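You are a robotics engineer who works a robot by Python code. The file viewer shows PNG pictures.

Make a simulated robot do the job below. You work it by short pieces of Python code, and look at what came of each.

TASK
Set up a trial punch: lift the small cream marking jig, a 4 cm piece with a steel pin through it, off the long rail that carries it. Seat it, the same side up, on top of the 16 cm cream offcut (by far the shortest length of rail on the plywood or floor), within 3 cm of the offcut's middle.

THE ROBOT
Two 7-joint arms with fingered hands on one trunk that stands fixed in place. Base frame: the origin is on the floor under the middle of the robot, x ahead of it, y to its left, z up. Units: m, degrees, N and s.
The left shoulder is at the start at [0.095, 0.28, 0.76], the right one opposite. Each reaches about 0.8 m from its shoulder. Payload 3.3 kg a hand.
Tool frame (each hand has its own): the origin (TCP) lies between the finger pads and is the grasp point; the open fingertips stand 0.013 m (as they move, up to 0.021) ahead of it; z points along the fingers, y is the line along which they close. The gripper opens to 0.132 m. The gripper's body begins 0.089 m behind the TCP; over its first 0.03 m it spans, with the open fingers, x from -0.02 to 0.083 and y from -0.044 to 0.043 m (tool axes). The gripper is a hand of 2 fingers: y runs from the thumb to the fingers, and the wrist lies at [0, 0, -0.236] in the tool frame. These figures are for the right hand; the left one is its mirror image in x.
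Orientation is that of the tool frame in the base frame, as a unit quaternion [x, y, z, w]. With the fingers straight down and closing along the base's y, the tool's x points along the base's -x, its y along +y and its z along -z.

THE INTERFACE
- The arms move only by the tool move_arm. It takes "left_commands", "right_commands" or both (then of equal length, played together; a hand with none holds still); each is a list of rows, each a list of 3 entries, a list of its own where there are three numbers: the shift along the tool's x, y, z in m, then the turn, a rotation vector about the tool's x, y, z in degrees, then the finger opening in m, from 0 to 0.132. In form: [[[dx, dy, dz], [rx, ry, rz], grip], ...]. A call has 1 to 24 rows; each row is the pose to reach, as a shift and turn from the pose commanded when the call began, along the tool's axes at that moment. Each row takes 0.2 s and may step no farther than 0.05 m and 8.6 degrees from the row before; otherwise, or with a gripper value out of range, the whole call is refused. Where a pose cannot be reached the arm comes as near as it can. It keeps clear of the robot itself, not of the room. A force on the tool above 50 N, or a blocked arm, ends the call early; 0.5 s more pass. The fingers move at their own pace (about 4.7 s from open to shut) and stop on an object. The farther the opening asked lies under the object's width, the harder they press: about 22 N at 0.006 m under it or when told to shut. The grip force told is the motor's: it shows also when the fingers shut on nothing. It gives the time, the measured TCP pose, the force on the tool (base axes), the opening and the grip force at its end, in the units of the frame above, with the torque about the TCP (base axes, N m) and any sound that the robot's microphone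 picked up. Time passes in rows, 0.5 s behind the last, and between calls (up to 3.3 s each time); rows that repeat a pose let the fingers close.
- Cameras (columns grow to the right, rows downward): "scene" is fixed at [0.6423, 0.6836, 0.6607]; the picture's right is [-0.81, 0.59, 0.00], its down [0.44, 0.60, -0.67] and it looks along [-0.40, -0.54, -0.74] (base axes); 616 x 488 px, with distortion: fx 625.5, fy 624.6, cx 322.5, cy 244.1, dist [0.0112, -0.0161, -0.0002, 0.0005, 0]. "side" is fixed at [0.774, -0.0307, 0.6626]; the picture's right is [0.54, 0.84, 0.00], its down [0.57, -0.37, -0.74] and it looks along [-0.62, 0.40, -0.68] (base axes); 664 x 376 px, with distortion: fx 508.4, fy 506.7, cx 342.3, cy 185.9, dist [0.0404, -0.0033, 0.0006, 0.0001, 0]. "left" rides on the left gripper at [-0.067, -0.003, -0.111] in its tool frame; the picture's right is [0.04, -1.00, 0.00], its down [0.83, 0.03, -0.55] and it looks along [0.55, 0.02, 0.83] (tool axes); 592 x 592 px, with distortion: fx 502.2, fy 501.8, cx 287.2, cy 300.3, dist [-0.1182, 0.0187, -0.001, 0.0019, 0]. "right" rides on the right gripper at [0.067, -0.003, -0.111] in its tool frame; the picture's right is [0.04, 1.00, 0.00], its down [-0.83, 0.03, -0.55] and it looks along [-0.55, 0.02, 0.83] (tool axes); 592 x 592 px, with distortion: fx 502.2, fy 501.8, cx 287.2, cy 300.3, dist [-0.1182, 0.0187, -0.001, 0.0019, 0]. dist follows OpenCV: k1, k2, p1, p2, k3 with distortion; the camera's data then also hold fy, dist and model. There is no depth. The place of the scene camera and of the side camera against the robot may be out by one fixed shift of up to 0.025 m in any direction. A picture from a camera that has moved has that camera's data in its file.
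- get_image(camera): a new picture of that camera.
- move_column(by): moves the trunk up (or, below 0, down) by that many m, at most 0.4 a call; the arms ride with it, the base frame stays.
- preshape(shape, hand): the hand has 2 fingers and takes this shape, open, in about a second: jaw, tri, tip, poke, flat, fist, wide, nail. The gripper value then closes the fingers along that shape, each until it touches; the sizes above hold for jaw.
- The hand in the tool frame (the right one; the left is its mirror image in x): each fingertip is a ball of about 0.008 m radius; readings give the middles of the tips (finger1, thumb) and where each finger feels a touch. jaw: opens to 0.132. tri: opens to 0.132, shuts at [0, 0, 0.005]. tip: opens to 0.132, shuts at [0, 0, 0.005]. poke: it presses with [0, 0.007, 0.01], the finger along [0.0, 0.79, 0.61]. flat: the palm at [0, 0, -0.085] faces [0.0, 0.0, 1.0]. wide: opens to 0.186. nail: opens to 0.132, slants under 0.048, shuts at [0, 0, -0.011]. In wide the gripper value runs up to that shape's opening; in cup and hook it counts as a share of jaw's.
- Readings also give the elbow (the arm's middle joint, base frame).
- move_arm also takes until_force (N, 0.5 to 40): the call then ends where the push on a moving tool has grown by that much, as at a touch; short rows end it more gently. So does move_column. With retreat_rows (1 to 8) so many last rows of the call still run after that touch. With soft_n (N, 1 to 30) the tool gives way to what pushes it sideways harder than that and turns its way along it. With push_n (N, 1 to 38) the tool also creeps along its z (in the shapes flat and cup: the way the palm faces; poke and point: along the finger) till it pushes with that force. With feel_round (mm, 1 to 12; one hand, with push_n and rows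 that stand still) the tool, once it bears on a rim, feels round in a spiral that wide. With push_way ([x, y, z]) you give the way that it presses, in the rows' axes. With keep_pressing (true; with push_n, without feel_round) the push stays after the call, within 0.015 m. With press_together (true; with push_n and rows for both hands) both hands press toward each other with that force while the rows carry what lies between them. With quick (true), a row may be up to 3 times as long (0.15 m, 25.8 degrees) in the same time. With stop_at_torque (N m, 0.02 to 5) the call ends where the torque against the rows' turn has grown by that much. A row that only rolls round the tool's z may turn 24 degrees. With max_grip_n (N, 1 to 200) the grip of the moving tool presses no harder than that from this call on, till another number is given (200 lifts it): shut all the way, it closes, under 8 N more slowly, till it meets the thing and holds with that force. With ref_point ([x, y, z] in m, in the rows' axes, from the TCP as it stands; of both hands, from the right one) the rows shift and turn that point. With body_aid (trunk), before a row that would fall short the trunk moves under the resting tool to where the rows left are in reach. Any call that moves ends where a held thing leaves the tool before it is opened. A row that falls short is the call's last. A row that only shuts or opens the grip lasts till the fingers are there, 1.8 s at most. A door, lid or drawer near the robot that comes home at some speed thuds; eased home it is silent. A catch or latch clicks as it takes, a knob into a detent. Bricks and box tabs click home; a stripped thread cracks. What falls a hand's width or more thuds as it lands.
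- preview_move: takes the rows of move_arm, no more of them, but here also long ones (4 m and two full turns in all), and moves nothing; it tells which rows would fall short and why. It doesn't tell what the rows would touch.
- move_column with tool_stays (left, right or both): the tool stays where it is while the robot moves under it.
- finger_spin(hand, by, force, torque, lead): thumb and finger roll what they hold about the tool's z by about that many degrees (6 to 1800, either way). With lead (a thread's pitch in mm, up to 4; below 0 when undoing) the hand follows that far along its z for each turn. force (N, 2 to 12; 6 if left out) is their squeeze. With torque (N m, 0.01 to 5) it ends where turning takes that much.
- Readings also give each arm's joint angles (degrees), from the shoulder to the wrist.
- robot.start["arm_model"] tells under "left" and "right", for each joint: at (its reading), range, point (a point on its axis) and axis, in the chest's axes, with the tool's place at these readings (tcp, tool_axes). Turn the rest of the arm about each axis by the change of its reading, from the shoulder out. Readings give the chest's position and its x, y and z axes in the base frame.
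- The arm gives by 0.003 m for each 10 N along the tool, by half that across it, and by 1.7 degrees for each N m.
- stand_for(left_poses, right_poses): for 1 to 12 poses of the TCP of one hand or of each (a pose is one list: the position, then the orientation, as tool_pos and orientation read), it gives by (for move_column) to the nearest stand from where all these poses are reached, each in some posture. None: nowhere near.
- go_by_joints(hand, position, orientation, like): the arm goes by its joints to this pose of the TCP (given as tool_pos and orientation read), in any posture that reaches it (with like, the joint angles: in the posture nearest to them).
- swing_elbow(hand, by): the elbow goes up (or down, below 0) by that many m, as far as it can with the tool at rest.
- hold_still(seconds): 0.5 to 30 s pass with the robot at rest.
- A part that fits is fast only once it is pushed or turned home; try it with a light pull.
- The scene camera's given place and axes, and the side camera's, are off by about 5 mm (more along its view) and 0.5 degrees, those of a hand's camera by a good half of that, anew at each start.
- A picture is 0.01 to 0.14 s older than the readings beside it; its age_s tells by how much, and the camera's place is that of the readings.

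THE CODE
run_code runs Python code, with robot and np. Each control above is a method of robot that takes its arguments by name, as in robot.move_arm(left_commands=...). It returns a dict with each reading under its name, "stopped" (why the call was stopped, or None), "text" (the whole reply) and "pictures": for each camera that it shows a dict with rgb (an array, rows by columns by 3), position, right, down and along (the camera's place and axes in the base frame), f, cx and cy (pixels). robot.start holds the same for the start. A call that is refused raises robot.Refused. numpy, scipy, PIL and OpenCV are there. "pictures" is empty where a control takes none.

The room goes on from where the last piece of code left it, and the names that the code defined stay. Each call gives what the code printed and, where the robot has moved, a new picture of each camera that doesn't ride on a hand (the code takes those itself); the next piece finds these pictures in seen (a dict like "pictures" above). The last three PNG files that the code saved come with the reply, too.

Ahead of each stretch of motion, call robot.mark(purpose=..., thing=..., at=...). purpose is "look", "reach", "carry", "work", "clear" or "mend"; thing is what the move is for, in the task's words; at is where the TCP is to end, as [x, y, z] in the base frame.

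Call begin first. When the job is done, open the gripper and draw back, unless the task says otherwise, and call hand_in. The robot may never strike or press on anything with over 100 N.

Request:
begin()

```text
The code runs in /workdir/runs/start0.
time_s: 0.0
left_tool_pos: [0.268, 0.3085, 0.1813]
left_orientation: [0.0, 1.0, 0.0, -0.002]
left_contact_force: [-0.5, -0.5, -0.5]
left_ft_torque: [0.0, -0.01, -0.01]
left_width: 0.132
left_grasp_force: 0.1
left_shape: jaw
left_fingertips: [[0.0003, 0.074, 0.0051], [-0.0008, -0.0743, 0.0046]]
left_joint angles: [-1.5, -3.4, 8.7, 105.5, -2.0, -82.3, 82.7]
left_elbow: [0.0086, 0.2628, 0.4799]
right_tool_pos: [0.3445, -0.0001, 0.2147]
right_orientation: [0.0, 1.0, -0.001, 0.0]
right_contact_force: [0.1, 0.4, 0.8]
right_ft_torque: [-0.03, -0.01, 0.01]
right_width: 0.132
right_grasp_force: 0.1
right_shape: jaw
right_fingertips: [[-0.0002, 0.0742, 0.0045], [-0.0002, -0.0737, 0.0052]]
right_joint angles: [44.9, -11.4, -46.4, 60.2, -60.5, -79.1, 16.8]
right_elbow: [0.2241, -0.2014, 0.512]
trunk travel left (down, up): [-0.048, 0.713]
chest position: [0.0789, 0.0003, 0.7672]
chest axes: [[0.9309, -0.0003, -0.3654], [0.0, 1.0, -0.0009], [0.3654, 0.0008, 0.9309]]
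at 0 s; pictures: scene, side
```

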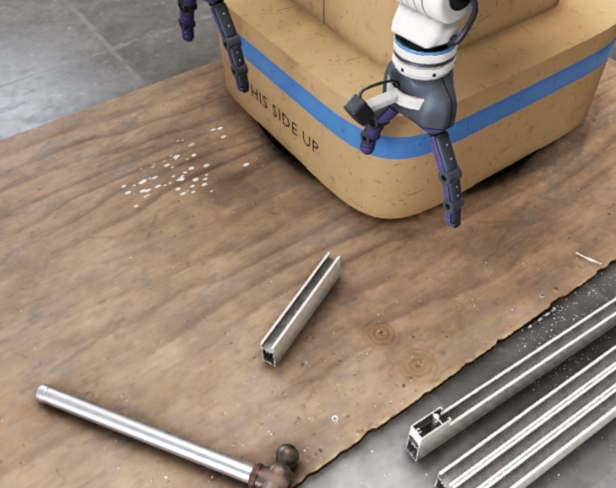

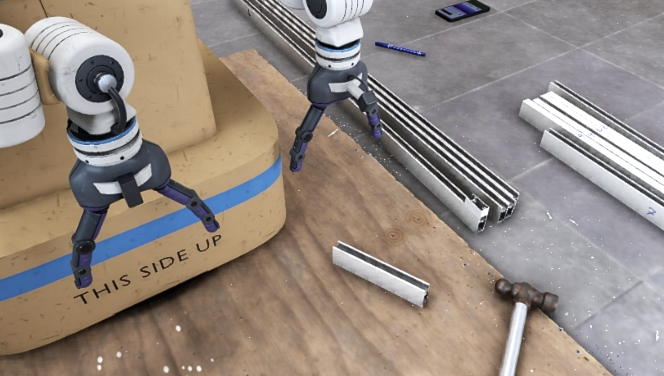

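```python
from PIL import Image
import cv2
print(robot.start.keys())
P=robot.start['pictures']
for k,v in P.items(): print(k,{a:b for a,b in v.items() if a!='rgb'})
def crop(p,box,s,name):
    im=Image.fromarray(p['rgb']).crop(box); im=im.resize((im.width*s,im.height*s),Image.BICUBIC); im.save(name)
crop(P['scene'],(390,370,510,488),8,'a.png')
crop(P['side'],(430,160,540,250),8,'b.png')
r=robot.get_image(camera='left'); print(r.keys()); print(r['text'])
L=r['pictures']['left']; Image.fromarray(L['rgb']).save('c.png'); print({a:b for a,b in L.items() if a!='rgb'})
print(robot.start['arm_model'])
```

```text
dict_keys(['stopped', 'text', 'time_s', 'left_tool_pos', 'left_orientation', 'left_contact_force', 'left_ft_torque', 'left_width', 'left_grasp_force', 'left_shape', 'left_fingertips', 'left_joint angles', 'left_elbow', 'right_tool_pos', 'right_orientation', 'right_contact_force', 'right_ft_torque', 'right_width', 'right_grasp_force', 'right_shape', 'right_fingertips', 'right_joint angles', 'right_elbow', 'trunk travel left (down, up)', 'chest position', 'chest axes', 'pictures', 'arm_model'])
scene {'position': array([0.6423, 0.6836, 0.6607]), 'right': array([-0.8068,  0.5908,  0.    ]), 'down': array([ 0.4387,  0.5991, -0.6698]), 'along': array([-0.3957, -0.5404, -0.7425]), 'f': 625.5, 'cx': 322.5, 'cy': 244.1, 'fy': 624.6, 'dist': array([ 0.0112, -0.0161, -0.0002,  0.0005,  0.    ]), 'model': 'radial', 'age_s': 0.068}
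right {'position': array([ 0.2796, -0.0019,  0.3246]), 'right': array([-0.041 ,  0.9992, -0.0017]), 'down': array([0.8328, 0.035 , 0.5525]), 'along': array([ 0.5521,  0.0213, -0.8336]), 'f': 502.2, 'cx': 287.2, 'cy': 300.3, 'fy': 501.8, 'dist': array([-0.1182,  0.0187, -0.001 ,  0.0019,  0.    ]), 'model': 'radial', 'age_s': 0.098}
left {'position': array([0.3364, 0.3049, 0.2928]), 'right': array([-0.0409, -0.9992,  0.001 ]), 'down': array([-0.8311,  0.0345,  0.5551]), 'along': array([-0.5546,  0.0219, -0.8318]), 'f': 502.2, 'cx': 287.2, 'cy': 300.3, 'fy': 501.8, 'dist': array([-0.1182,  0.0187, -0.001 ,  0.0019,  0.    ]), 'model': 'radial', 'age_s': 0.1}
side {'position': array([ 0.774 , -0.0307,  0.6626]), 'right': array([0.5424, 0.8401, 0.    ]), 'down': array([ 0.5681, -0.3668, -0.7367]), 'along': array([-0.6189,  0.3996, -0.6762]), 'f': 508.4, 'cx': 342.3, 'cy': 185.9, 'fy': 506.7, 'dist': array([ 0.0404, -0.0033,  0.0006,  0.0001,  0.    ]), 'model': 'radial', 'age_s': 0.085}
dict_keys(['stopped', 'text', 'taken', 'pictures'])
taken
{'position': array([0.3364, 0.3049, 0.2928]), 'right': array([-0.0409, -0.9992,  0.001 ]), 'down': array([-0.8311,  0.0345,  0.5551]), 'along': array([-0.5546,  0.0219, -0.8318]), 'f': 502.2, 'cx': 287.2, 'cy': 300.3, 'fy': 501.8, 'dist': array([-0.1182,  0.0187, -0.001 ,  0.0019,  0.    ]), 'model': 'radial', 'age_s': 0.1}
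{'left': {'at': [-1.53, -3.39, 8.66, 105.46, -2.01, -82.31, 82.69], 'range': [[-66.0, 170.0], [-23.0, 147.0], [-147.0, 147.0], [2.0, 144.0], [-84.0, 84.0], [-115.0, 115.0], [-172.0, 172.0]], 'point': [[0.0178, 0.2135, -0.0011], [0.0178, 0.2796, -0.0011], [0.0157, 0.2745, -0.0883], [0.0389, 0.2668, -0.2926], [0.2356, 0.2982, -0.2735], [0.3038, 0.3071, -0.2567], [0.324, 0.3072, -0.3079]], 'axis': [[0.0003, -1.0, -0.0008], [0.9997, 0.0003, -0.0234], [0.0233, 0.0583, 0.998], [0.1522, -0.9869, 0.0541], [-0.2408, 0.0161, 0.9704], [0.1186, -0.9919, 0.0459], [-0.3675, -0.0009, 0.93]], 'slides': [False, False, False, False, False, False, False], 'tcp': [0.3906, 0.3074, -0.4765], 'tool_axes': [[-0.93, 0.0, -0.3675], [-0.0003, 1.0, 0.0009], [0.3675, 0.0009, -0.93]]}, 'right': {'at': [44.93, -11.38, -46.42, 60.22, -60.54, -79.09, 16.85], 'range': [[-66.0, 170.0], [-23.0, 147.0], [-147.0, 147.0], [2.0, 144.0], [-84.0, 84.0], [-115.0, 115.0], [-172.0, 172.0]], 'point': [[0.0179, -0.2148, -0.0015], [0.0179, -0.2809, -0.0015], [0.0786, -0.2636, -0.0619], [0.2311, -0.2031, -0.1862], [0.3772, -0.0667, -0.1781], [0.3634, -0.0002, -0.198], [0.3836, -0.0002, -0.2491]], 'axis': [[0.0003, -1.0, -0.0008], [-0.7057, 0.0003, -0.7086], [0.6946, 0.1981, -0.6916], [0.6078, -0.676, 0.4168], [0.4116, -0.1807, -0.8933], [0.8902, 0.2895, 0.3517], [0.3672, 0.0006, -0.9301]], 'slides': [False, False, False, False, False, False, False], 'tcp': [0.4502, -0.0001, -0.4178], 'tool_axes': [[-0.9301, 0.0003, -0.3672], [0.0, 1.0, 0.0007], [0.3672, 0.0006, -0.9301]]}}
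at 0 s; pictures: a.png, b.png, c.png
```

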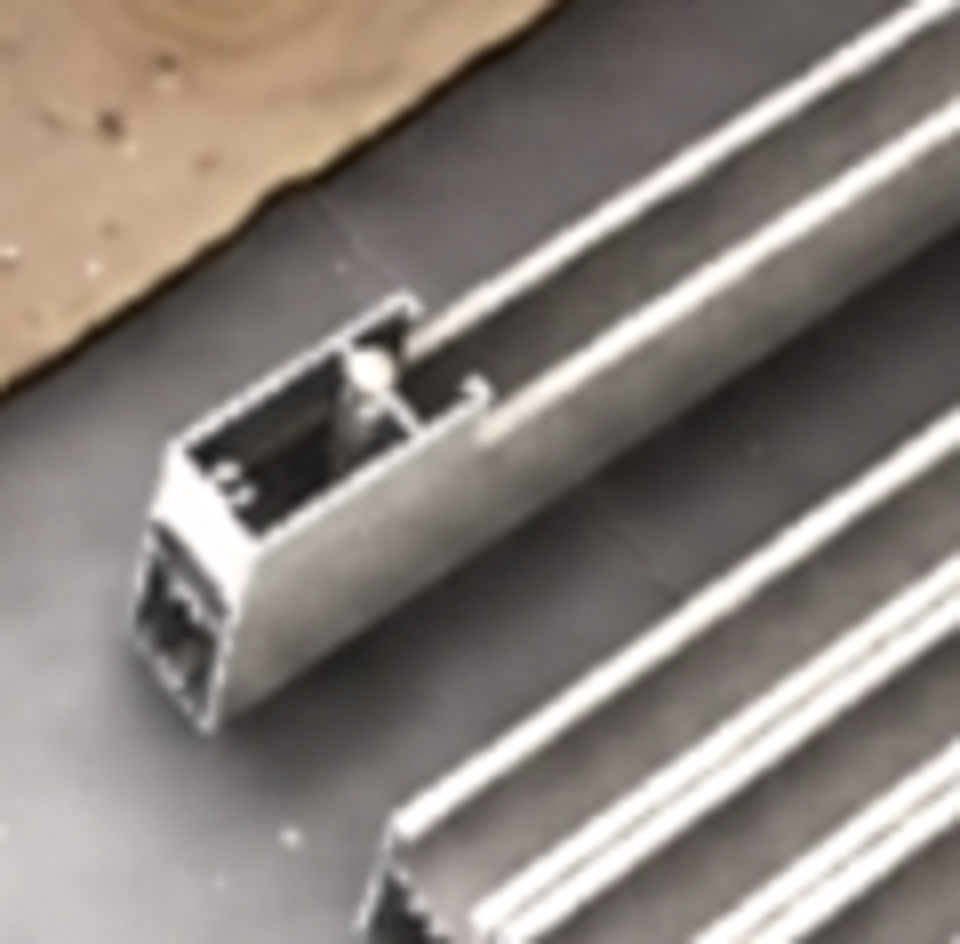

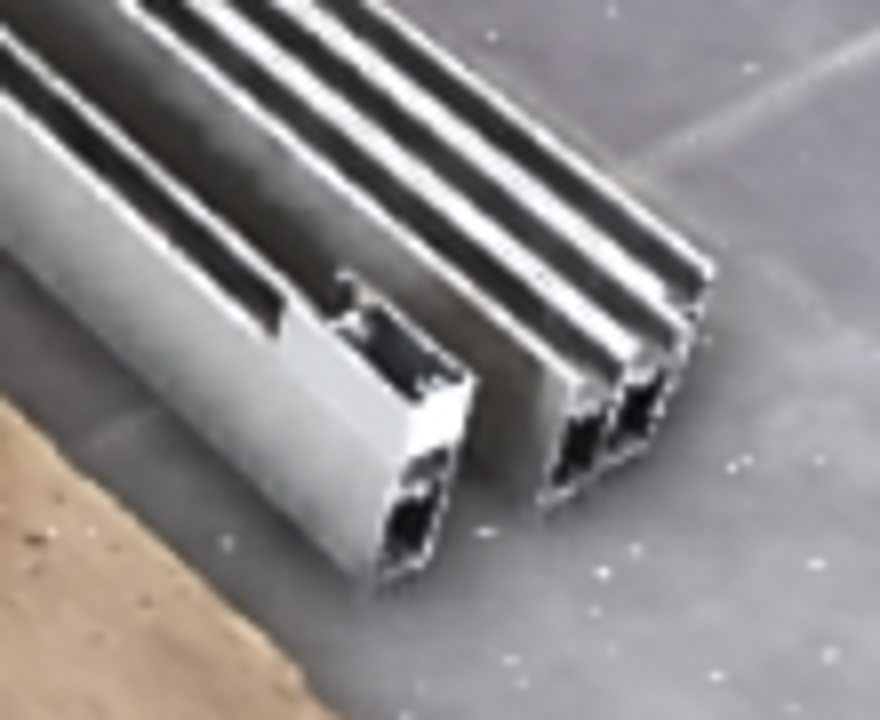

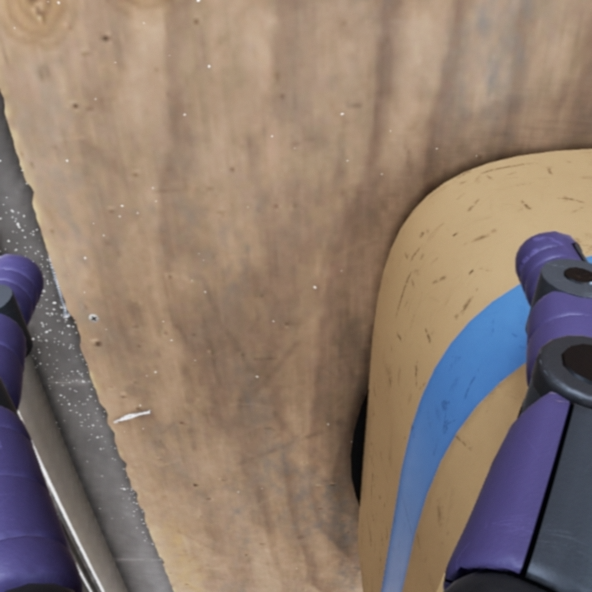

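```python
from scipy.spatial.transform import Rotation as Rot
def Kof(p): return np.array([[p['f'],0,p['cx']],[0,p['fy'],p['cy']],[0,0,1.]])
def ray(p,uv):
    n=cv2.undistortPoints(np.array([[uv]],float),Kof(p),np.array(p['dist'],float))[0,0]
    d=n[0]*p['right']+n[1]*p['down']+p['along']; return np.array(p['position']),d/np.linalg.norm(d)
def proj(p,X):
    X=np.atleast_2d(np.array(X,float))-p['position']
    c=np.stack([X@p['right'],X@p['down'],X@p['along']],1)
    return cv2.projectPoints(c,np.zeros(3),np.zeros(3),Kof(p),np.array(p['dist'],float))[0][:,0]
def tri(*obs):
    A=np.zeros((3,3));b=np.zeros(3);rs=[ray(p,uv) for p,uv in obs]
    for o,d in rs:
        M=np.eye(3)-np.outer(d,d);A+=M;b+=M@o
    X=np.linalg.solve(A,b)
    return X,[np.linalg.norm(np.cross(X-o,d)) for o,d in rs]
def onz(p,uv,z):
    o,d=ray(p,uv);return o+d*(z-o[2])/d[2]
np.set_printoptions(precision=4,suppress=True)
S,D=P['scene'],P['side']
a=lambda x,y:(390+(x+.5)/8-.5,370+(y+.5)/8-.5)
b=lambda x,y:(430+(x+.5)/8-.5,160+(y+.5)/8-.5)
for n,u,v in [('top front near-robot corner',a(178,447),b(412,415)),('top front far',a(252,548),b(472,378)),('back near',a(405,297),b(285,295)),('back far',a(487,395),b(345,272)),('pin',a(372,368),b(365,295)),('rail bot far',a(210,728),b(432,565)),('rail bot near',a(135,620),b(378,592))]:
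    print(n,*tri((S,u),(D,v)))
crop(S,(245,240,355,375),7,'a.png')
crop(D,(320,230,440,320),8,'b.png')
Image.fromarray(P['right']['rgb']).save('c.png')
```

```text
top front near-robot corner [0.3901 0.4978 0.0444] [np.float64(7.154786338426145e-05), np.float64(7.154786338443975e-05)]
top front far [0.3915 0.5143 0.0467] [np.float64(0.0009869795649463222), np.float64(0.000986979564946195)]
back near [0.3503 0.4996 0.0455] [np.float64(0.0011768960793795491), np.float64(0.0011768960793794106)]
back far [0.3513 0.5163 0.045 ] [np.float64(0.0009639018819447303), np.float64(0.0009639018819447508)]
pin [0.365  0.5071 0.0538] [np.float64(0.0009274121353694899), np.float64(0.0009274121353693687)]
rail bot far [ 0.3922  0.515  -0.0103] [np.float64(0.000585747431973456), np.float64(0.0005857474319734564)]
rail bot near [ 0.3918  0.498  -0.0086] [np.float64(0.0013898851991078192), np.float64(0.0013898851991076889)]
at 0 s; pictures: a.png, b.png, c.png
```

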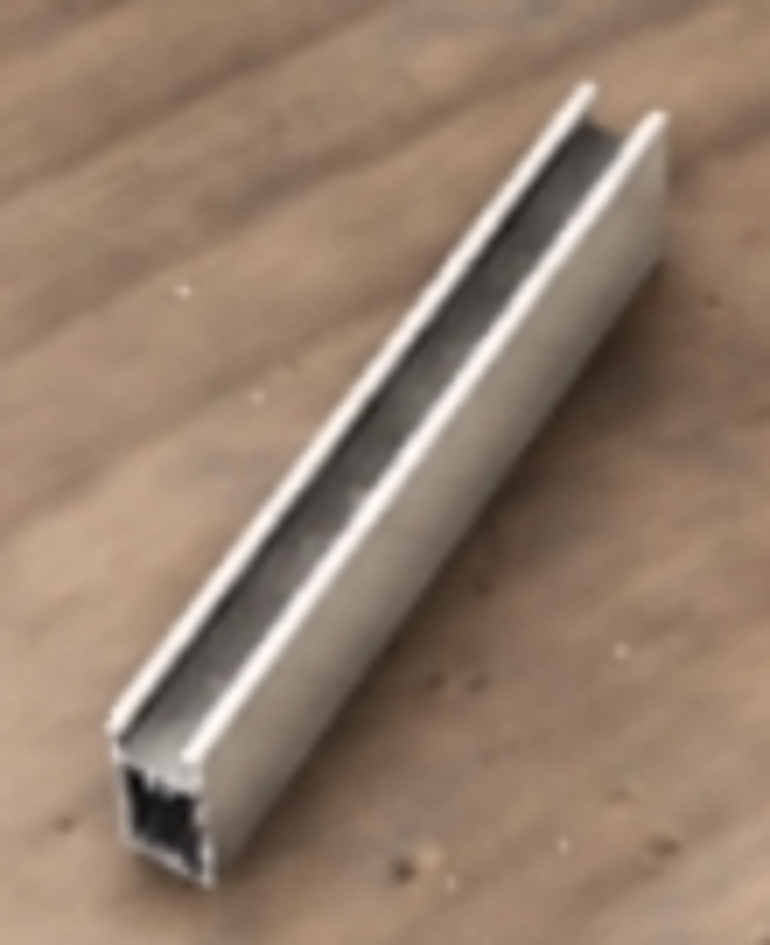

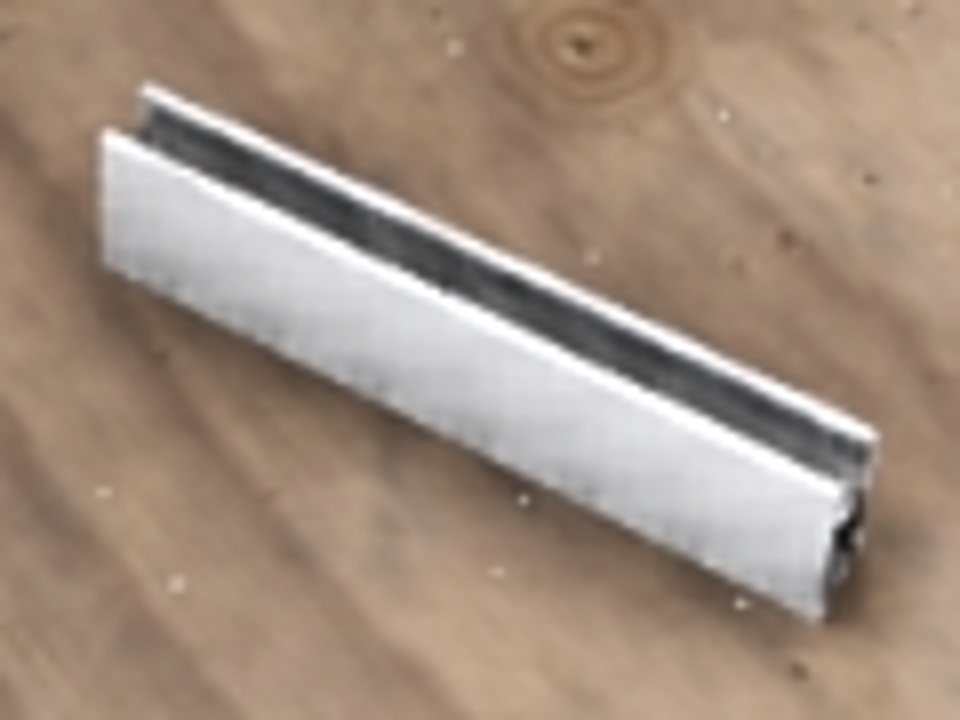

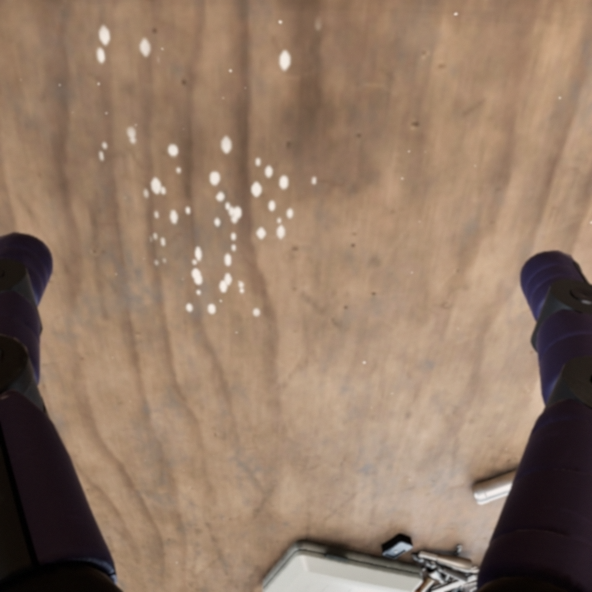

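```python
a=lambda x,y:(245+(x+.5)/7-.5,240+(y+.5)/7-.5)
b=lambda x,y:(320+(x+.5)/8-.5,230+(y+.5)/8-.5)
OC={}
for n,u,v in [('rear top -y',a(588,85),b(105,132)),('rear top +y',a(664,114),b(148,86)),('front top -y',a(110,728),b(838,494)),('front top +y',a(197,760),b(878,436)),('front bot -y',a(128,842),b(820,622)),('front bot +y',a(212,885),b(858,560))]:
    OC[n]=tri((S,u),(D,v))[0];print(n,*tri((S,u),(D,v)))
def tips(r,h):
    R=Rot.from_quat(r[h+'_orientation']).as_matrix()
    return np.array(r[h+'_tool_pos'])+np.array(r[h+'_fingertips'])@R.T
from PIL import ImageDraw
def overlay(p,pts,box,s,name,lines=None):
    im=Image.fromarray(p['rgb']).crop(box); im=im.resize((im.width*s,im.height*s),Image.BICUBIC);d=ImageDraw.Draw(im)
    f=lambda X:(proj(p,X)+.5-np.array(box[:2]))*s-.5
    if pts is not None:
        for u in f(pts): d.ellipse([u[0]-3,u[1]-3,u[0]+3,u[1]+3],outline='red',fill='red')
    for l in lines or []:
        d.line([tuple(x) for x in f(l)],fill='lime')
    im.save(name);return im
T=np.vstack([tips(robot.start,'left'),tips(robot.start,'right')]);print(T)
overlay(S,T,(160,0,490,250),4,'a.png');overlay(D,T,(50,90,410,310),4,'b.png')
print(proj(S,T),proj(D,T))
```

```text
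rear top -y [0.3137 0.2473 0.0388] [np.float64(0.0011458509357531925), np.float64(0.0011458509357531621)]
rear top +y [0.3069 0.2615 0.0382] [np.float64(0.001746682020365943), np.float64(0.0017466820203660195)]
front top -y [0.4624 0.3145 0.0386] [np.float64(4.3214455820132564e-05), np.float64(4.321445582020347e-05)]
front top +y [0.4553 0.3291 0.039 ] [np.float64(0.001120386318878763), np.float64(0.0011203863188787924)]
front bot -y [0.4627 0.3139 0.0003] [np.float64(0.0013912189542101558), np.float64(0.0013912189542103046)]
front bot +y [ 0.4555  0.3294 -0.0003] [np.float64(0.0014001326835466129), np.float64(0.0014001326835466749)]
[[ 0.2677  0.3825  0.1762]
 [ 0.2688  0.2342  0.1767]
 [ 0.3447  0.0741  0.2101]
 [ 0.3447 -0.0738  0.2096]]
[[438.5522 225.2565]
 [352.415  153.3655]
 [226.4402  89.07  ]
 [171.8722  39.3215]] [[387.9829 135.1192]
 [307.2564 168.1189]
 [222.0022 228.2012]
 [ 93.05   283.4988]]
at 0 s; pictures: a.png, b.png
```

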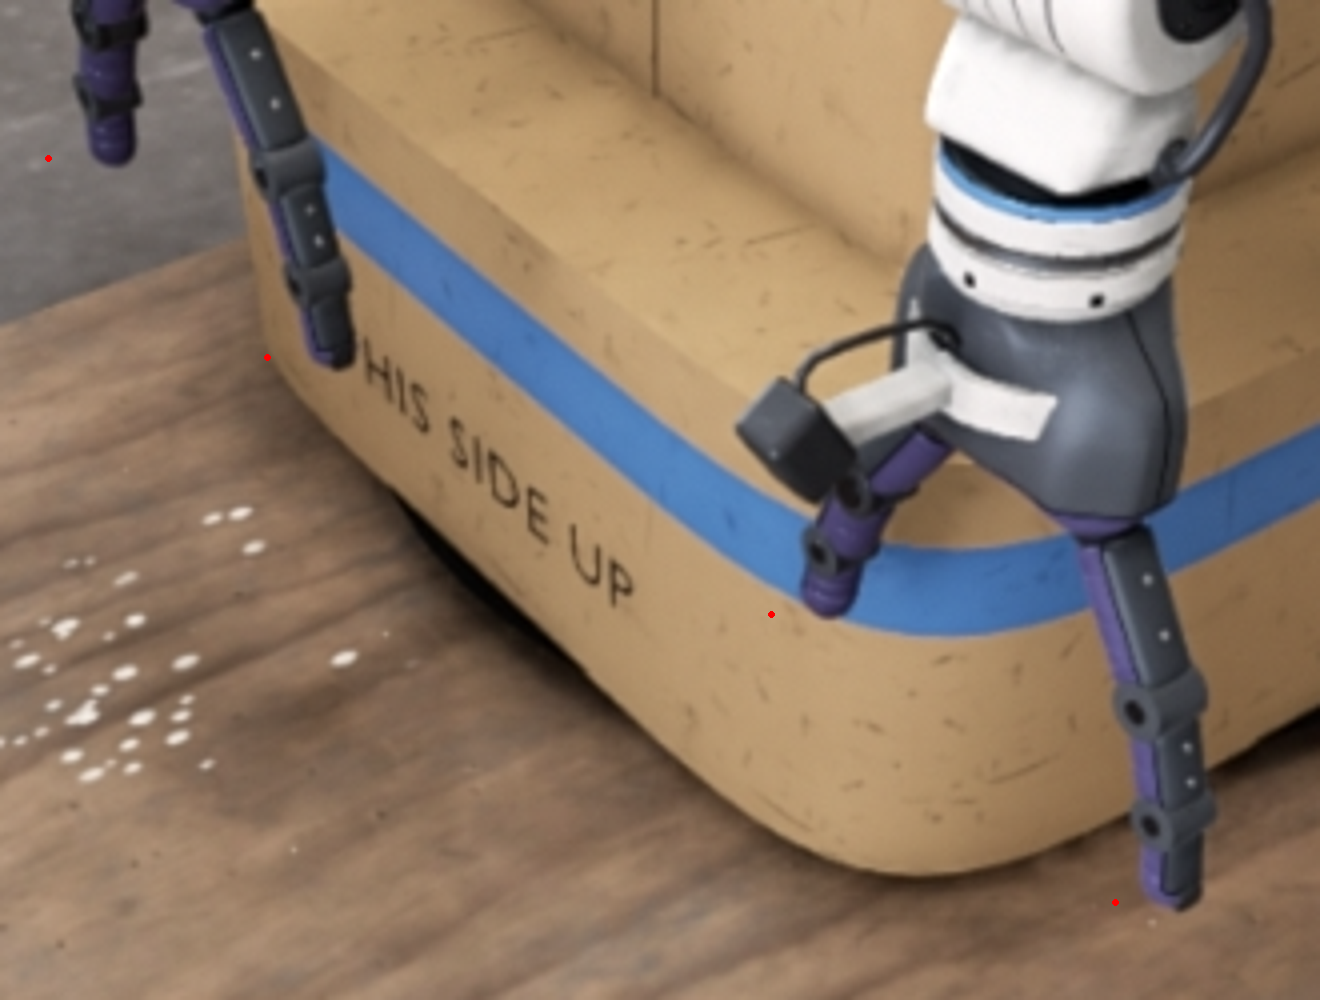

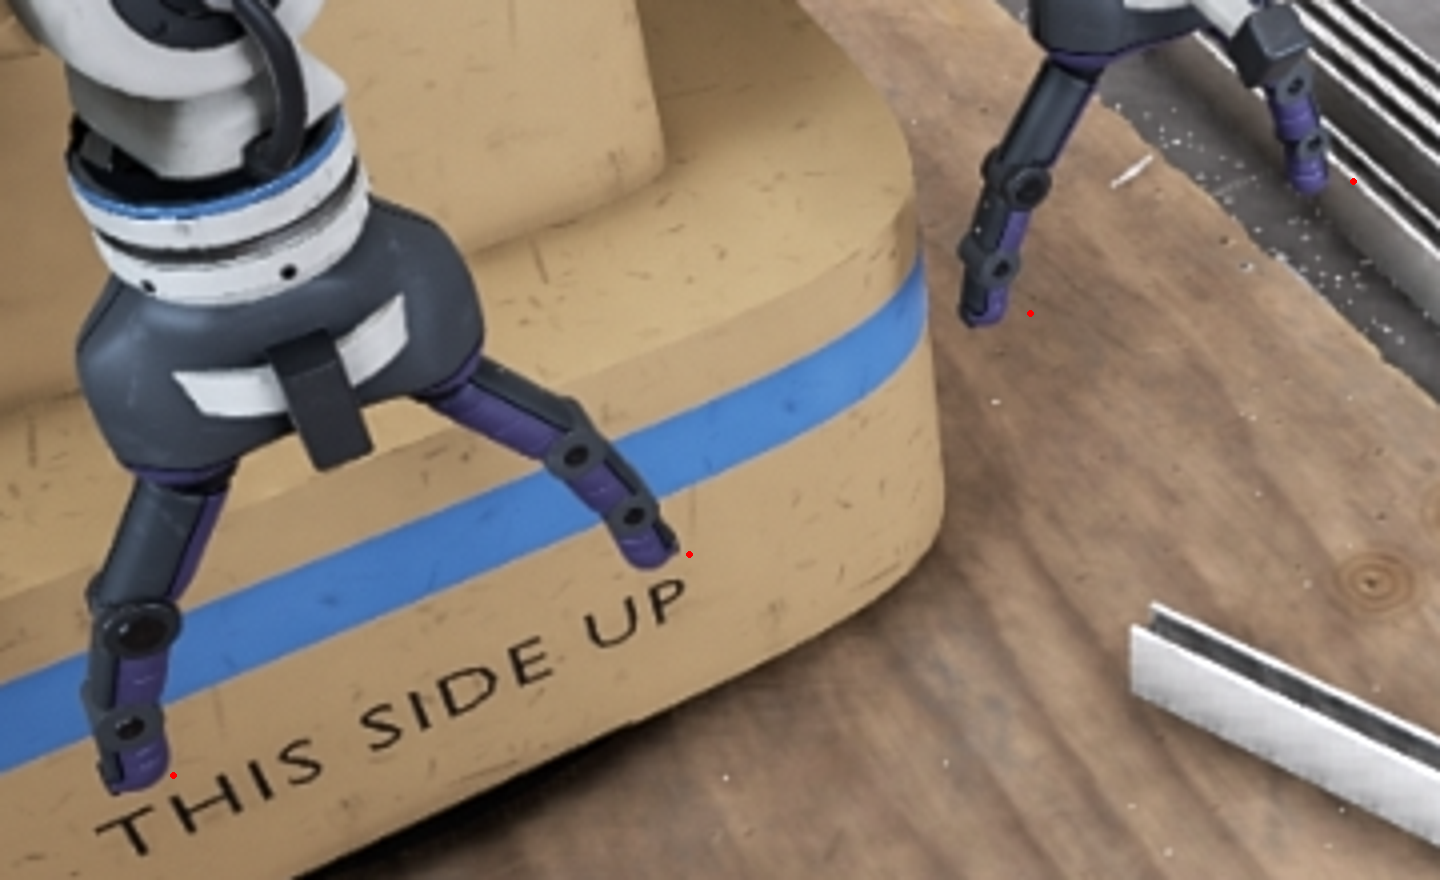

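```python
a=lambda x,y:(160+(x+.5)/4-.5,0+(y+.5)/4-.5)
b=lambda x,y:(50+(x+.5)/4-.5,90+(y+.5)/4-.5)
tipobs=[(a(1170,882),b(1308,176)),(a(827,592),b(984,305)),(a(330,343),b(648,543)),(a(112,142),b(137,762))]
for t,(u,v) in zip(T,tipobs):
    X,e=tri((S,u),(D,v));print(X,t-X,e)
R0=P['right'];L0=P['left']
# floor features
print('spot', tri((S,a(343,658)),(D,(178.5,328))))
for z in (0,0.006,0.012): print(z,onz(R0,(285,60),z))
print('knot',tri((S,(380.5,333)),(D,b(1373,582))))
for z in (0,0.006,0.012): print(z,onz(L0,(42,6),z))
print('washer',tri((S,(541.5,295)),(D,b(1246,266))))
for z in (0,0.006,0.012): print(z,onz(L0,(94,318),z))
crop(S,(480,230,616,340),7,'a.png')
```

```text
[0.2422 0.379  0.1652] [0.0254 0.0035 0.011 ] [np.float64(0.0004588716629836805), np.float64(0.000458871662983751)]
[0.2425 0.2278 0.1669] [0.0263 0.0064 0.0097] [np.float64(0.0014861153541086511), np.float64(0.0014861153541086188)]
[0.3204 0.0676 0.2   ] [0.0243 0.0065 0.0101] [np.float64(0.0023840203113789046), np.float64(0.0023840203113788365)]
[ 0.3195 -0.0828  0.1996] [0.0252 0.009  0.0101] [np.float64(0.003923048374562873), np.float64(0.003923048374562734)]
spot (array([ 0.2912, -0.0094, -0.0017]), [np.float64(0.0038298350461244014), np.float64(0.003829835046124412)])
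0 [ 0.3216 -0.0022  0.    ]
0.006 [ 0.3208 -0.0022  0.006 ]
0.012 [ 0.32   -0.0021  0.012 ]
knot (array([ 0.3202,  0.3671, -0.002 ]), [np.float64(0.0005584416110363922), np.float64(0.0005584416110364589)])
0 [0.3344 0.4354 0.    ]
0.006 [0.3344 0.4328 0.006 ]
0.012 [0.3344 0.4301 0.012 ]
washer (array([ 0.1073,  0.4459, -0.0042]), [np.float64(0.0004605821414673245), np.float64(0.00046058214146722993)])
0 [0.1314 0.4547 0.    ]
0.006 [0.1356 0.4516 0.006 ]
0.012 [0.1398 0.4486 0.012 ]
at 0 s; pictures: a.png
```

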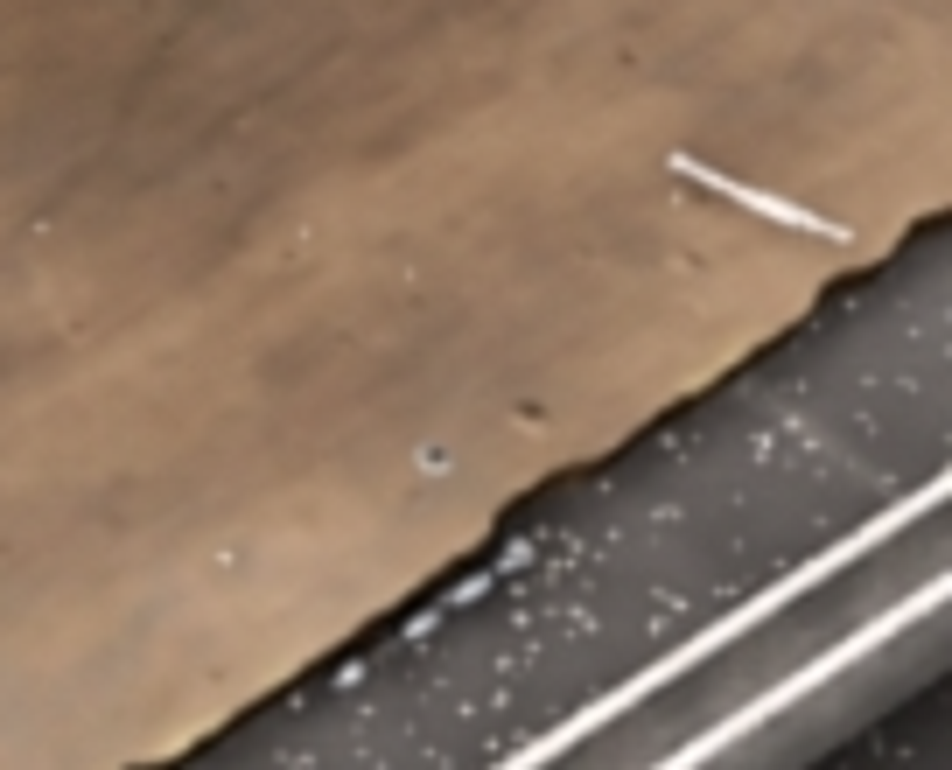

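```python
sh=np.array([0.0255,0.005,0.010])
def Rdown(yaw,tilt=None):
    R=Rot.from_euler('z',yaw,degrees=True)*Rot.from_quat([0,1,0,0])
    return R
def pose(p,R): return list(map(float,p))+list(map(float,R.as_quat()))
for poses in ([pose([0.396,0.511,0.053],Rdown(-2))],[pose([0.396,0.511,0.11],Rdown(-2))],[pose([0.41,0.293,0.062],Rdown(24))],[pose([0.396,0.511,0.05],Rdown(-2)),pose([0.41,0.293,0.06],Rdown(24))]):
    try: print(robot.stand_for(left_poses=poses)['text'])
    except Exception as e: print(e)
cur=robot.start
def rel(p0,R0_,p,R,g):
    return [list(map(float,R0_.inv().apply(np.array(p)-p0))),list(map(float,(R0_.inv()*R).as_rotvec(degrees=True))),float(g)]
p0=np.array(cur['left_tool_pos']);Rc=Rot.from_quat(cur['left_orientation'])
print(robot.preview_move(left_commands=[rel(p0,Rc,[0.396,0.511,0.12],Rdown(-2),0.05),rel(p0,Rc,[0.396,0.511,0.053],Rdown(-2),0.05)])['text'])
a=lambda x,y:(390+(x+.5)/8-.5,370+(y+.5)/8-.5)
b=lambda x,y:(430+(x+.5)/8-.5,160+(y+.5)/8-.5)
print('neighbour top corner',tri((S,a(398,828)),(D,b(572,382))))
print('rail top at jig end',tri((S,a(155,512)),(D,b(405,468))),tri((S,a(235,605)),(D,b(462,432))))
```

```text
by: None
by: None
by: None
by: None
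left hand would fall short: row 2 (row 2: the arm is stretched; short by 0.053 m and 0.0 degrees; no clear posture reaches the last pose from here; with body_aid the robot looks for a place from which the rows are in reach)
left fingertips at the last pose, as now bent (base frame): [[0.4, 0.584, 0.048], [0.394, 0.435, 0.048]]
neighbour top corner (array([0.3935, 0.548 , 0.0282]), [np.float64(0.0017816563510812647), np.float64(0.0017816563510815548)])
rail top at jig end (array([0.392 , 0.4982, 0.0291]), [np.float64(0.00038865702222352), np.float64(0.00038865702222337916)]) (array([0.3924, 0.5145, 0.031 ]), [np.float64(0.000848914058589514), np.float64(0.0008489140585893457)])
at 0 s; pictures: scene, side
```

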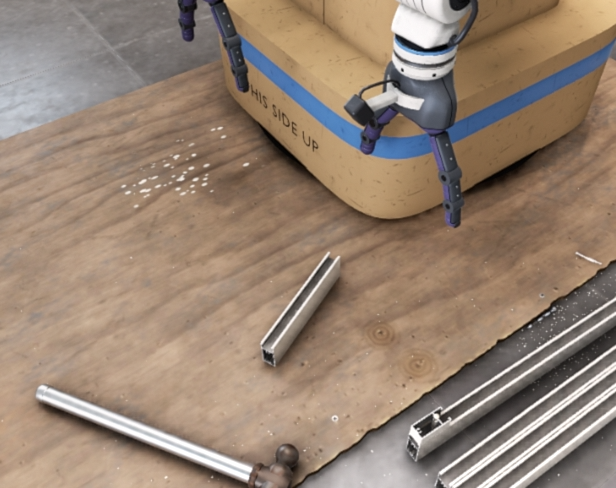

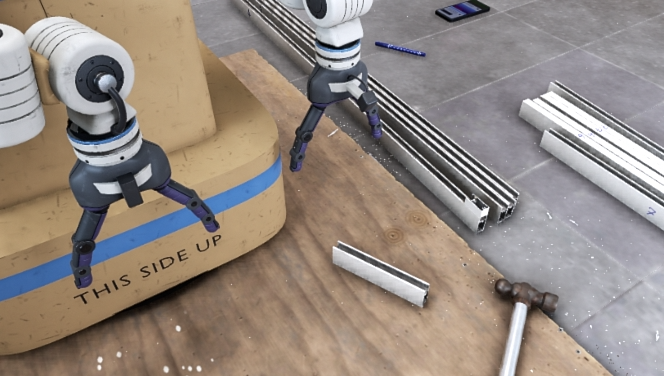

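```python
def Rt(yaw,tilt):
    # tilt>0: fingers point forward (away from the robot) along the yawed x
    return Rot.from_euler('z',yaw,degrees=True)*Rot.from_euler('y',-tilt,degrees=True)*Rot.from_quat([0,1,0,0])
print(Rt(0,20).apply([0,0,1]))
for tilt in (0,5,10,15,20,25,30,35):
    out=[]
    for poses in ([pose([0.396,0.511,0.052],Rt(-2,tilt))],[pose([0.41,0.293,0.061],Rt(24,tilt))],[pose([0.396,0.511,0.052],Rt(-2,tilt)),pose([0.41,0.293,0.061],Rt(24,tilt))]):
        out.append(robot.stand_for(left_poses=poses)['text'])
    print(tilt,out)
print(robot.stand_for(left_poses=[pose([0.3,0.3,0.15],Rt(0,0))])['text'])
```

```text
[ 0.342   0.     -0.9397]
0 ['by: None', 'by: None', 'by: None']
5 ['by: None', 'by: None', 'by: None']
10 ['by: None', 'by: None', 'by: None']
15 ['by: None', 'by: None', 'by: None']
20 ['by: None', 'by: None', 'by: None']
25 ['by: None', 'by: None', 'by: None']
30 ['by: None', 'by: None', 'by: None']
35 ['by: None', 'by: None', 'by: None']
by: 0.0
at 0 s; pictures: scene, side
```

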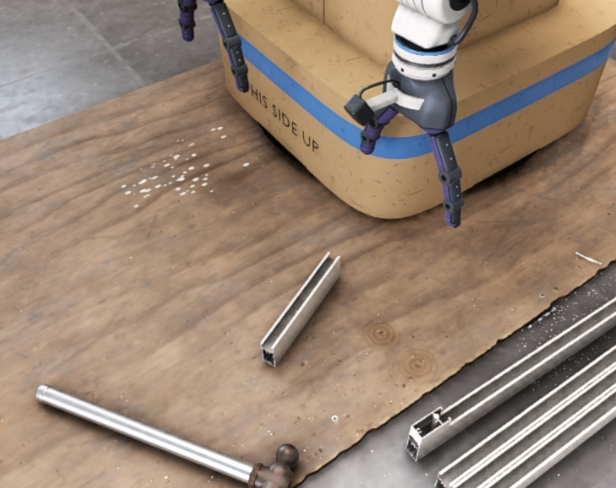

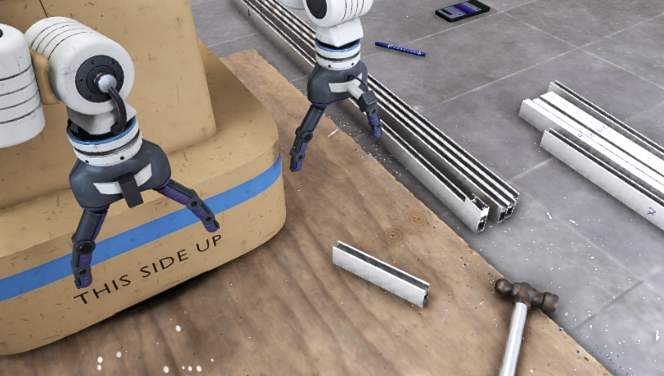

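```python
for tgt,yaw in (([0.396,0.511,0.053],-2),([0.41,0.293,0.062],24)):
  for tilt in (0,10,20,30,40):
    t=np.array(tgt)
    r=robot.preview_move(left_commands=[rel(p0,Rc,t+[0,0,0.08],Rt(yaw,tilt),0.05),rel(p0,Rc,t,Rt(yaw,tilt),0.05)])
    print(tgt,tilt,r['text'].split('\n')[0])
print(r.keys())
for z in (0.15,0.13,0.11,0.09,0.07):
    print(z,[robot.stand_for(left_poses=[pose([0.396,0.511,z],Rt(-2,t))])['text'] for t in (0,20)],[robot.stand_for(left_poses=[pose([0.41,0.293,z],Rt(24,t))])['text'] for t in (0,20)])
```

```text
[0.396, 0.511, 0.053] 0 left hand would fall short: row 2 (row 2: the arm is stretched; short by 0.054 m and 0.0 degrees; no clear posture reaches the last pose from here; with body_aid the robot looks for a place from which the rows are in reach)
[0.396, 0.511, 0.053] 10 left hand would fall short: row 2 (row 2: the arm is stretched; short by 0.031 m and 0.0 degrees; no clear posture reaches the last pose from here; with body_aid the robot looks for a place from which the rows are in reach)
[0.396, 0.511, 0.053] 20 left hand would fall short: row 2 (row 2: the arm is stretched; short by 0.025 m and 0.0 degrees; no clear posture reaches the last pose from here; with body_aid the robot looks for a place from which the rows are in reach)
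[0.396, 0.511, 0.053] 30 left hand would fall short: row 2 (row 2: the arm is stretched; short by 0.028 m and 0.0 degrees; no clear posture reaches the last pose from here; with body_aid the robot looks for a place from which the rows are in reach)
[0.396, 0.511, 0.053] 40 left hand would fall short: row 2 (row 2: the arm is stretched; short by 0.039 m and 0.0 degrees; no clear posture reaches the last pose from here; with body_aid the robot looks for a place from which the rows are in reach)
[0.41, 0.293, 0.062] 0 every row is in reach
[0.41, 0.293, 0.062] 10 every row is in reach
[0.41, 0.293, 0.062] 20 every row is in reach
[0.41, 0.293, 0.062] 30 every row is in reach
[0.41, 0.293, 0.062] 40 every row is in reach
dict_keys(['stopped', 'text', 'every row is in reach', 'left fingertips at the last pose, as now bent (base frame)', 'pictures'])
0.15 ['by: 0.0', 'by: 0.0'] ['by: 0.0', 'by: 0.0']
0.13 ['by: None', 'by: 0.0'] ['by: 0.0', 'by: 0.0']
0.11 ['by: None', 'by: None'] ['by: 0.0', 'by: 0.0']
0.09 ['by: None', 'by: None'] ['by: None', 'by: 0.0']
0.07 ['by: None', 'by: None'] ['by: None', 'by: 0.0']
at 0 s; pictures: scene, side
```

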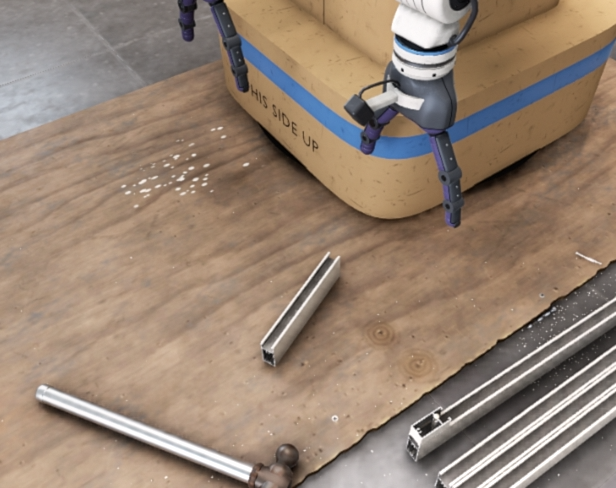

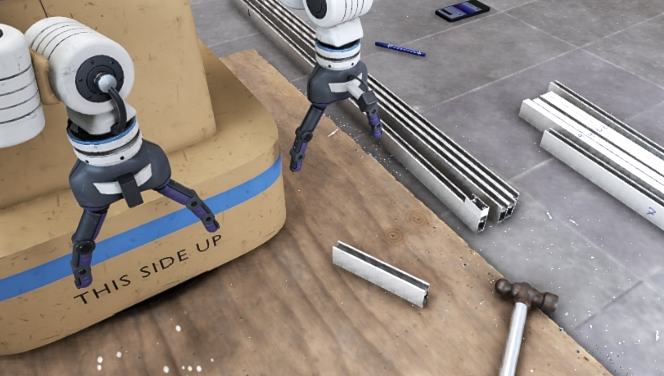

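```python
robot.mark(purpose="reach",thing="marking jig",at=[0.396,0.511,0.053])
r=robot.move_column(by=-0.048,tool_stays="both");print(r['text'])
cur=r
p0=np.array(cur['left_tool_pos']);Rc=Rot.from_quat(cur['left_orientation'])
for tgt,yaw in (([0.396,0.511,0.050],-2),([0.41,0.293,0.058],24)):
  for tilt in (0,5,10,15,20,25):
    t=np.array(tgt)
    r=robot.preview_move(left_commands=[rel(p0,Rc,t+[0,0,0.08],Rt(yaw,tilt),0.05),rel(p0,Rc,t,Rt(yaw,tilt),0.05)])
    print(tgt,tilt,r['text'].split('\n')[0])
```

```text
time_s: 0.8
left_tool_pos: [0.2682, 0.3087, 0.1817]
left_orientation: [0.0, 1.0, -0.001, -0.002]
left_contact_force: [0.5, 0.4, -0.4]
left_ft_torque: [-0.02, -0.01, 0.02]
left_width: 0.132
left_grasp_force: 0.0
left_shape: jaw
left_fingertips: [[0.0003, 0.074, 0.0051], [-0.0008, -0.0743, 0.0046]]
left_joint angles: [-1.5, -3.5, 9.2, 106.7, -4.0, -83.3, 84.1]
left_elbow: [0.0081, 0.2667, 0.481]
right_tool_pos: [0.3448, 0.0002, 0.2151]
right_orientation: [0.0, 1.0, 0.0, 0.0]
right_contact_force: [0.7, 1.2, 0.9]
right_ft_torque: [0.0, 0.02, -0.02]
right_width: 0.132
right_grasp_force: 0.2
right_shape: jaw
right_fingertips: [[-0.0002, 0.0742, 0.0045], [-0.0002, -0.0737, 0.0052]]
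right_joint angles: [44.5, -11.8, -44.7, 61.4, -62.0, -80.9, 17.1]
right_elbow: [0.2232, -0.201, 0.5103]
right hand out of reach, approached as far as the arm can: row 1
trunk travel left (down, up): [-0.044, 0.717]
chest position: [0.0792, 0.0012, 0.7649]
chest axes: [[0.9286, -0.0003, -0.371], [0.0, 1.0, -0.0009], [0.371, 0.0008, 0.9286]]
[0.396, 0.511, 0.05] 0 left hand would fall short: row 2 (row 2: the arm is stretched; short by 0.051 m and 0.0 degrees; no clear posture reaches the last pose from here; with body_aid the robot looks for a place from which the rows are in reach)
[0.396, 0.511, 0.05] 5 left hand would fall short: row 2 (row 2: the arm is stretched; short by 0.038 m and 0.0 degrees; no clear posture reaches the last pose from here; with body_aid the robot looks for a place from which the rows are in reach)
[0.396, 0.511, 0.05] 10 left hand would fall short: row 2 (row 2: the arm is stretched; short by 0.029 m and 0.0 degrees; no clear posture reaches the last pose from here; with body_aid the robot looks for a place from which the rows are in reach)
[0.396, 0.511, 0.05] 15 left hand would fall short: row 2 (row 2: the arm is stretched; short by 0.025 m and 0.0 degrees; no clear posture reaches the last pose from here; with body_aid the robot looks for a place from which the rows are in reach)
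[0.396, 0.511, 0.05] 20 left hand would fall short: row 2 (row 2: the arm is stretched; short by 0.024 m and 0.0 degrees; no clear posture reaches the last pose from here; with body_aid the robot looks for a place from which the rows are in reach)
[0.396, 0.511, 0.05] 25 left hand would fall short: row 2 (row 2: the arm is stretched; short by 0.025 m and 0.0 degrees; no clear posture reaches the last pose from here; with body_aid the robot looks for a place from which the rows are in reach)
[0.41, 0.293, 0.058] 0 every row is in reach
[0.41, 0.293, 0.058] 5 every row is in reach
[0.41, 0.293, 0.058] 10 every row is in reach
[0.41, 0.293, 0.058] 15 every row is in reach
[0.41, 0.293, 0.058] 20 every row is in reach
[0.41, 0.293, 0.058] 25 every row is in reach
at 1 s; pictures: scene, side
```

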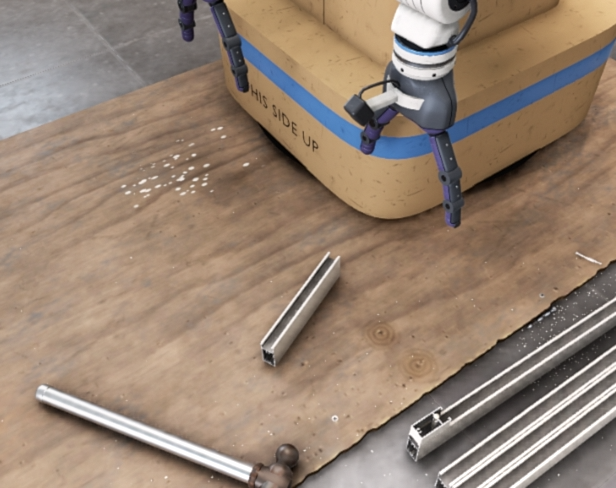

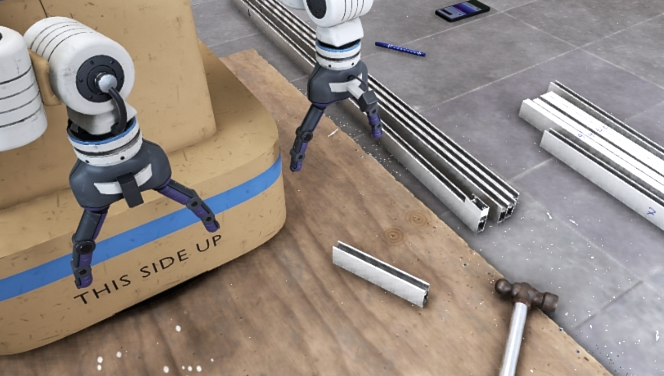

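```python
a=lambda x,y:(160+(x+.5)/4-.5,0+(y+.5)/4-.5)
b=lambda x,y:(50+(x+.5)/4-.5,90+(y+.5)/4-.5)
for n,u,v in [('P',a(622,585),b(668,598)),('H',a(378,365),b(183,803)),('D',a(497,470),b(466,688)),]:
    X,e=tri((S,u),(D,v));print(n,X+sh,e)
# top edge of the base front: intersect with plane x = text x
def onx(p,uv,x):
    o,d=ray(p,uv);o=o+sh;return o+d*(x-o[0])/d[0]
for uv in [b(400,545),b(400,480),b(400,440)]: print(onx(D,uv,0.25))
ch=np.array(cur['chest position']);
print(np.degrees(np.arcsin(0.371)),np.degrees(np.arcsin(0.3654)))
```

```text
P [0.2493 0.0957 0.0793] [np.float64(0.003223468143481306), np.float64(0.003223468143481377)]
H [ 0.2435 -0.0832  0.0749] [np.float64(0.002700066646266868), np.float64(0.0027000666462668388)]
D [0.2519 0.0157 0.083 ] [np.float64(0.004637890163788842), np.float64(0.0046378901637889255)]
[0.25   0.0126 0.1547]
[0.25   0.0198 0.1827]
[0.25   0.024  0.1993]
21.777303093886907 21.432201455648787
at 1 s; pictures: none, as the robot has not moved
```

```python
r=robot.move_column(by=-0.044,tool_stays="left");print(r['text'])
cur=r
p0=np.array(cur['left_tool_pos']);Rc=Rot.from_quat(cur['left_orientation'])
for tgt,yaw in (([0.396,0.511,0.050],-2),([0.41,0.293,0.058],24)):
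  for tilt in (0,5,10,15,20,25):
    t=np.array(tgt)
    r=robot.preview_move(left_commands=[rel(p0,Rc,t+[0,0,0.08],Rt(yaw,tilt),0.05),rel(p0,Rc,t,Rt(yaw,tilt),0.05)])
    print(tgt,tilt,r['text'].split('\n')[0])
```

```text
time_s: 2.1
left_tool_pos: [0.2691, 0.3081, 0.1811]
left_orientation: [0.0, 1.0, -0.001, -0.002]
left_contact_force: [-0.4, -0.1, 1.3]
left_ft_torque: [-0.02, 0.02, 0.02]
left_width: 0.132
left_grasp_force: 0.1
left_shape: jaw
left_fingertips: [[0.0003, 0.074, 0.0051], [-0.0008, -0.0743, 0.0046]]
left_joint angles: [-1.3, -5.1, 9.8, 118.8, -2.1, -91.6, 81.1]
left_elbow: [0.0028, 0.2595, 0.4389]
right_tool_pos: [0.3453, 0.0, 0.1702]
right_orientation: [-0.001, 1.0, -0.003, -0.003]
right_contact_force: [0.2, -1.1, -0.1]
right_ft_torque: [0.04, 0.02, 0.01]
right_width: 0.132
right_grasp_force: 0.1
right_shape: jaw
right_fingertips: [[-0.0002, 0.0742, 0.0045], [-0.0002, -0.0737, 0.0052]]
right_joint angles: [41.6, -11.7, -41.7, 68.2, -52.0, -87.0, 4.9]
right_elbow: [0.2062, -0.2027, 0.4463]
trunk travel left (down, up): [0.0, 0.761]
chest position: [0.0929, 0.0006, 0.7187]
chest axes: [[0.9022, -0.0004, -0.4314], [0.0, 1.0, -0.0008], [0.4314, 0.0008, 0.9022]]
[0.396, 0.511, 0.05] 0 every row is in reach
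[0.396, 0.511, 0.05] 5 every row is in reach
[0.396, 0.511, 0.05] 10 every row is in reach
[0.396, 0.511, 0.05] 15 left hand would fall short: row 1, 2 (row 1: the arm would meet the robot's body; short by 0.171 m and 11.0 degrees; another posture of the arm reaches the last pose; with body_aid the robot looks for a place from which the rows are in reach)
[0.396, 0.511, 0.05] 20 left hand would fall short: row 1, 2 (row 1: the arm would meet the robot's body; short by 0.195 m and 16.0 degrees; another posture of the arm reaches the last pose; with body_aid the robot looks for a place from which the rows are in reach)
[0.396, 0.511, 0.05] 25 left hand would fall short: row 1, 2 (row 1: the arm would meet the robot's body; short by 0.195 m and 20.0 degrees; another posture of the arm reaches the last pose; with body_aid the robot looks for a place from which the rows are in reach)
[0.41, 0.293, 0.058] 0 every row is in reach
[0.41, 0.293, 0.058] 5 every row is in reach
[0.41, 0.293, 0.058] 10 every row is in reach
[0.41, 0.293, 0.058] 15 every row is in reach
[0.41, 0.293, 0.058] 20 every row is in reach
[0.41, 0.293, 0.058] 25 every row is in reach
at 2 s; pictures: scene, side
```

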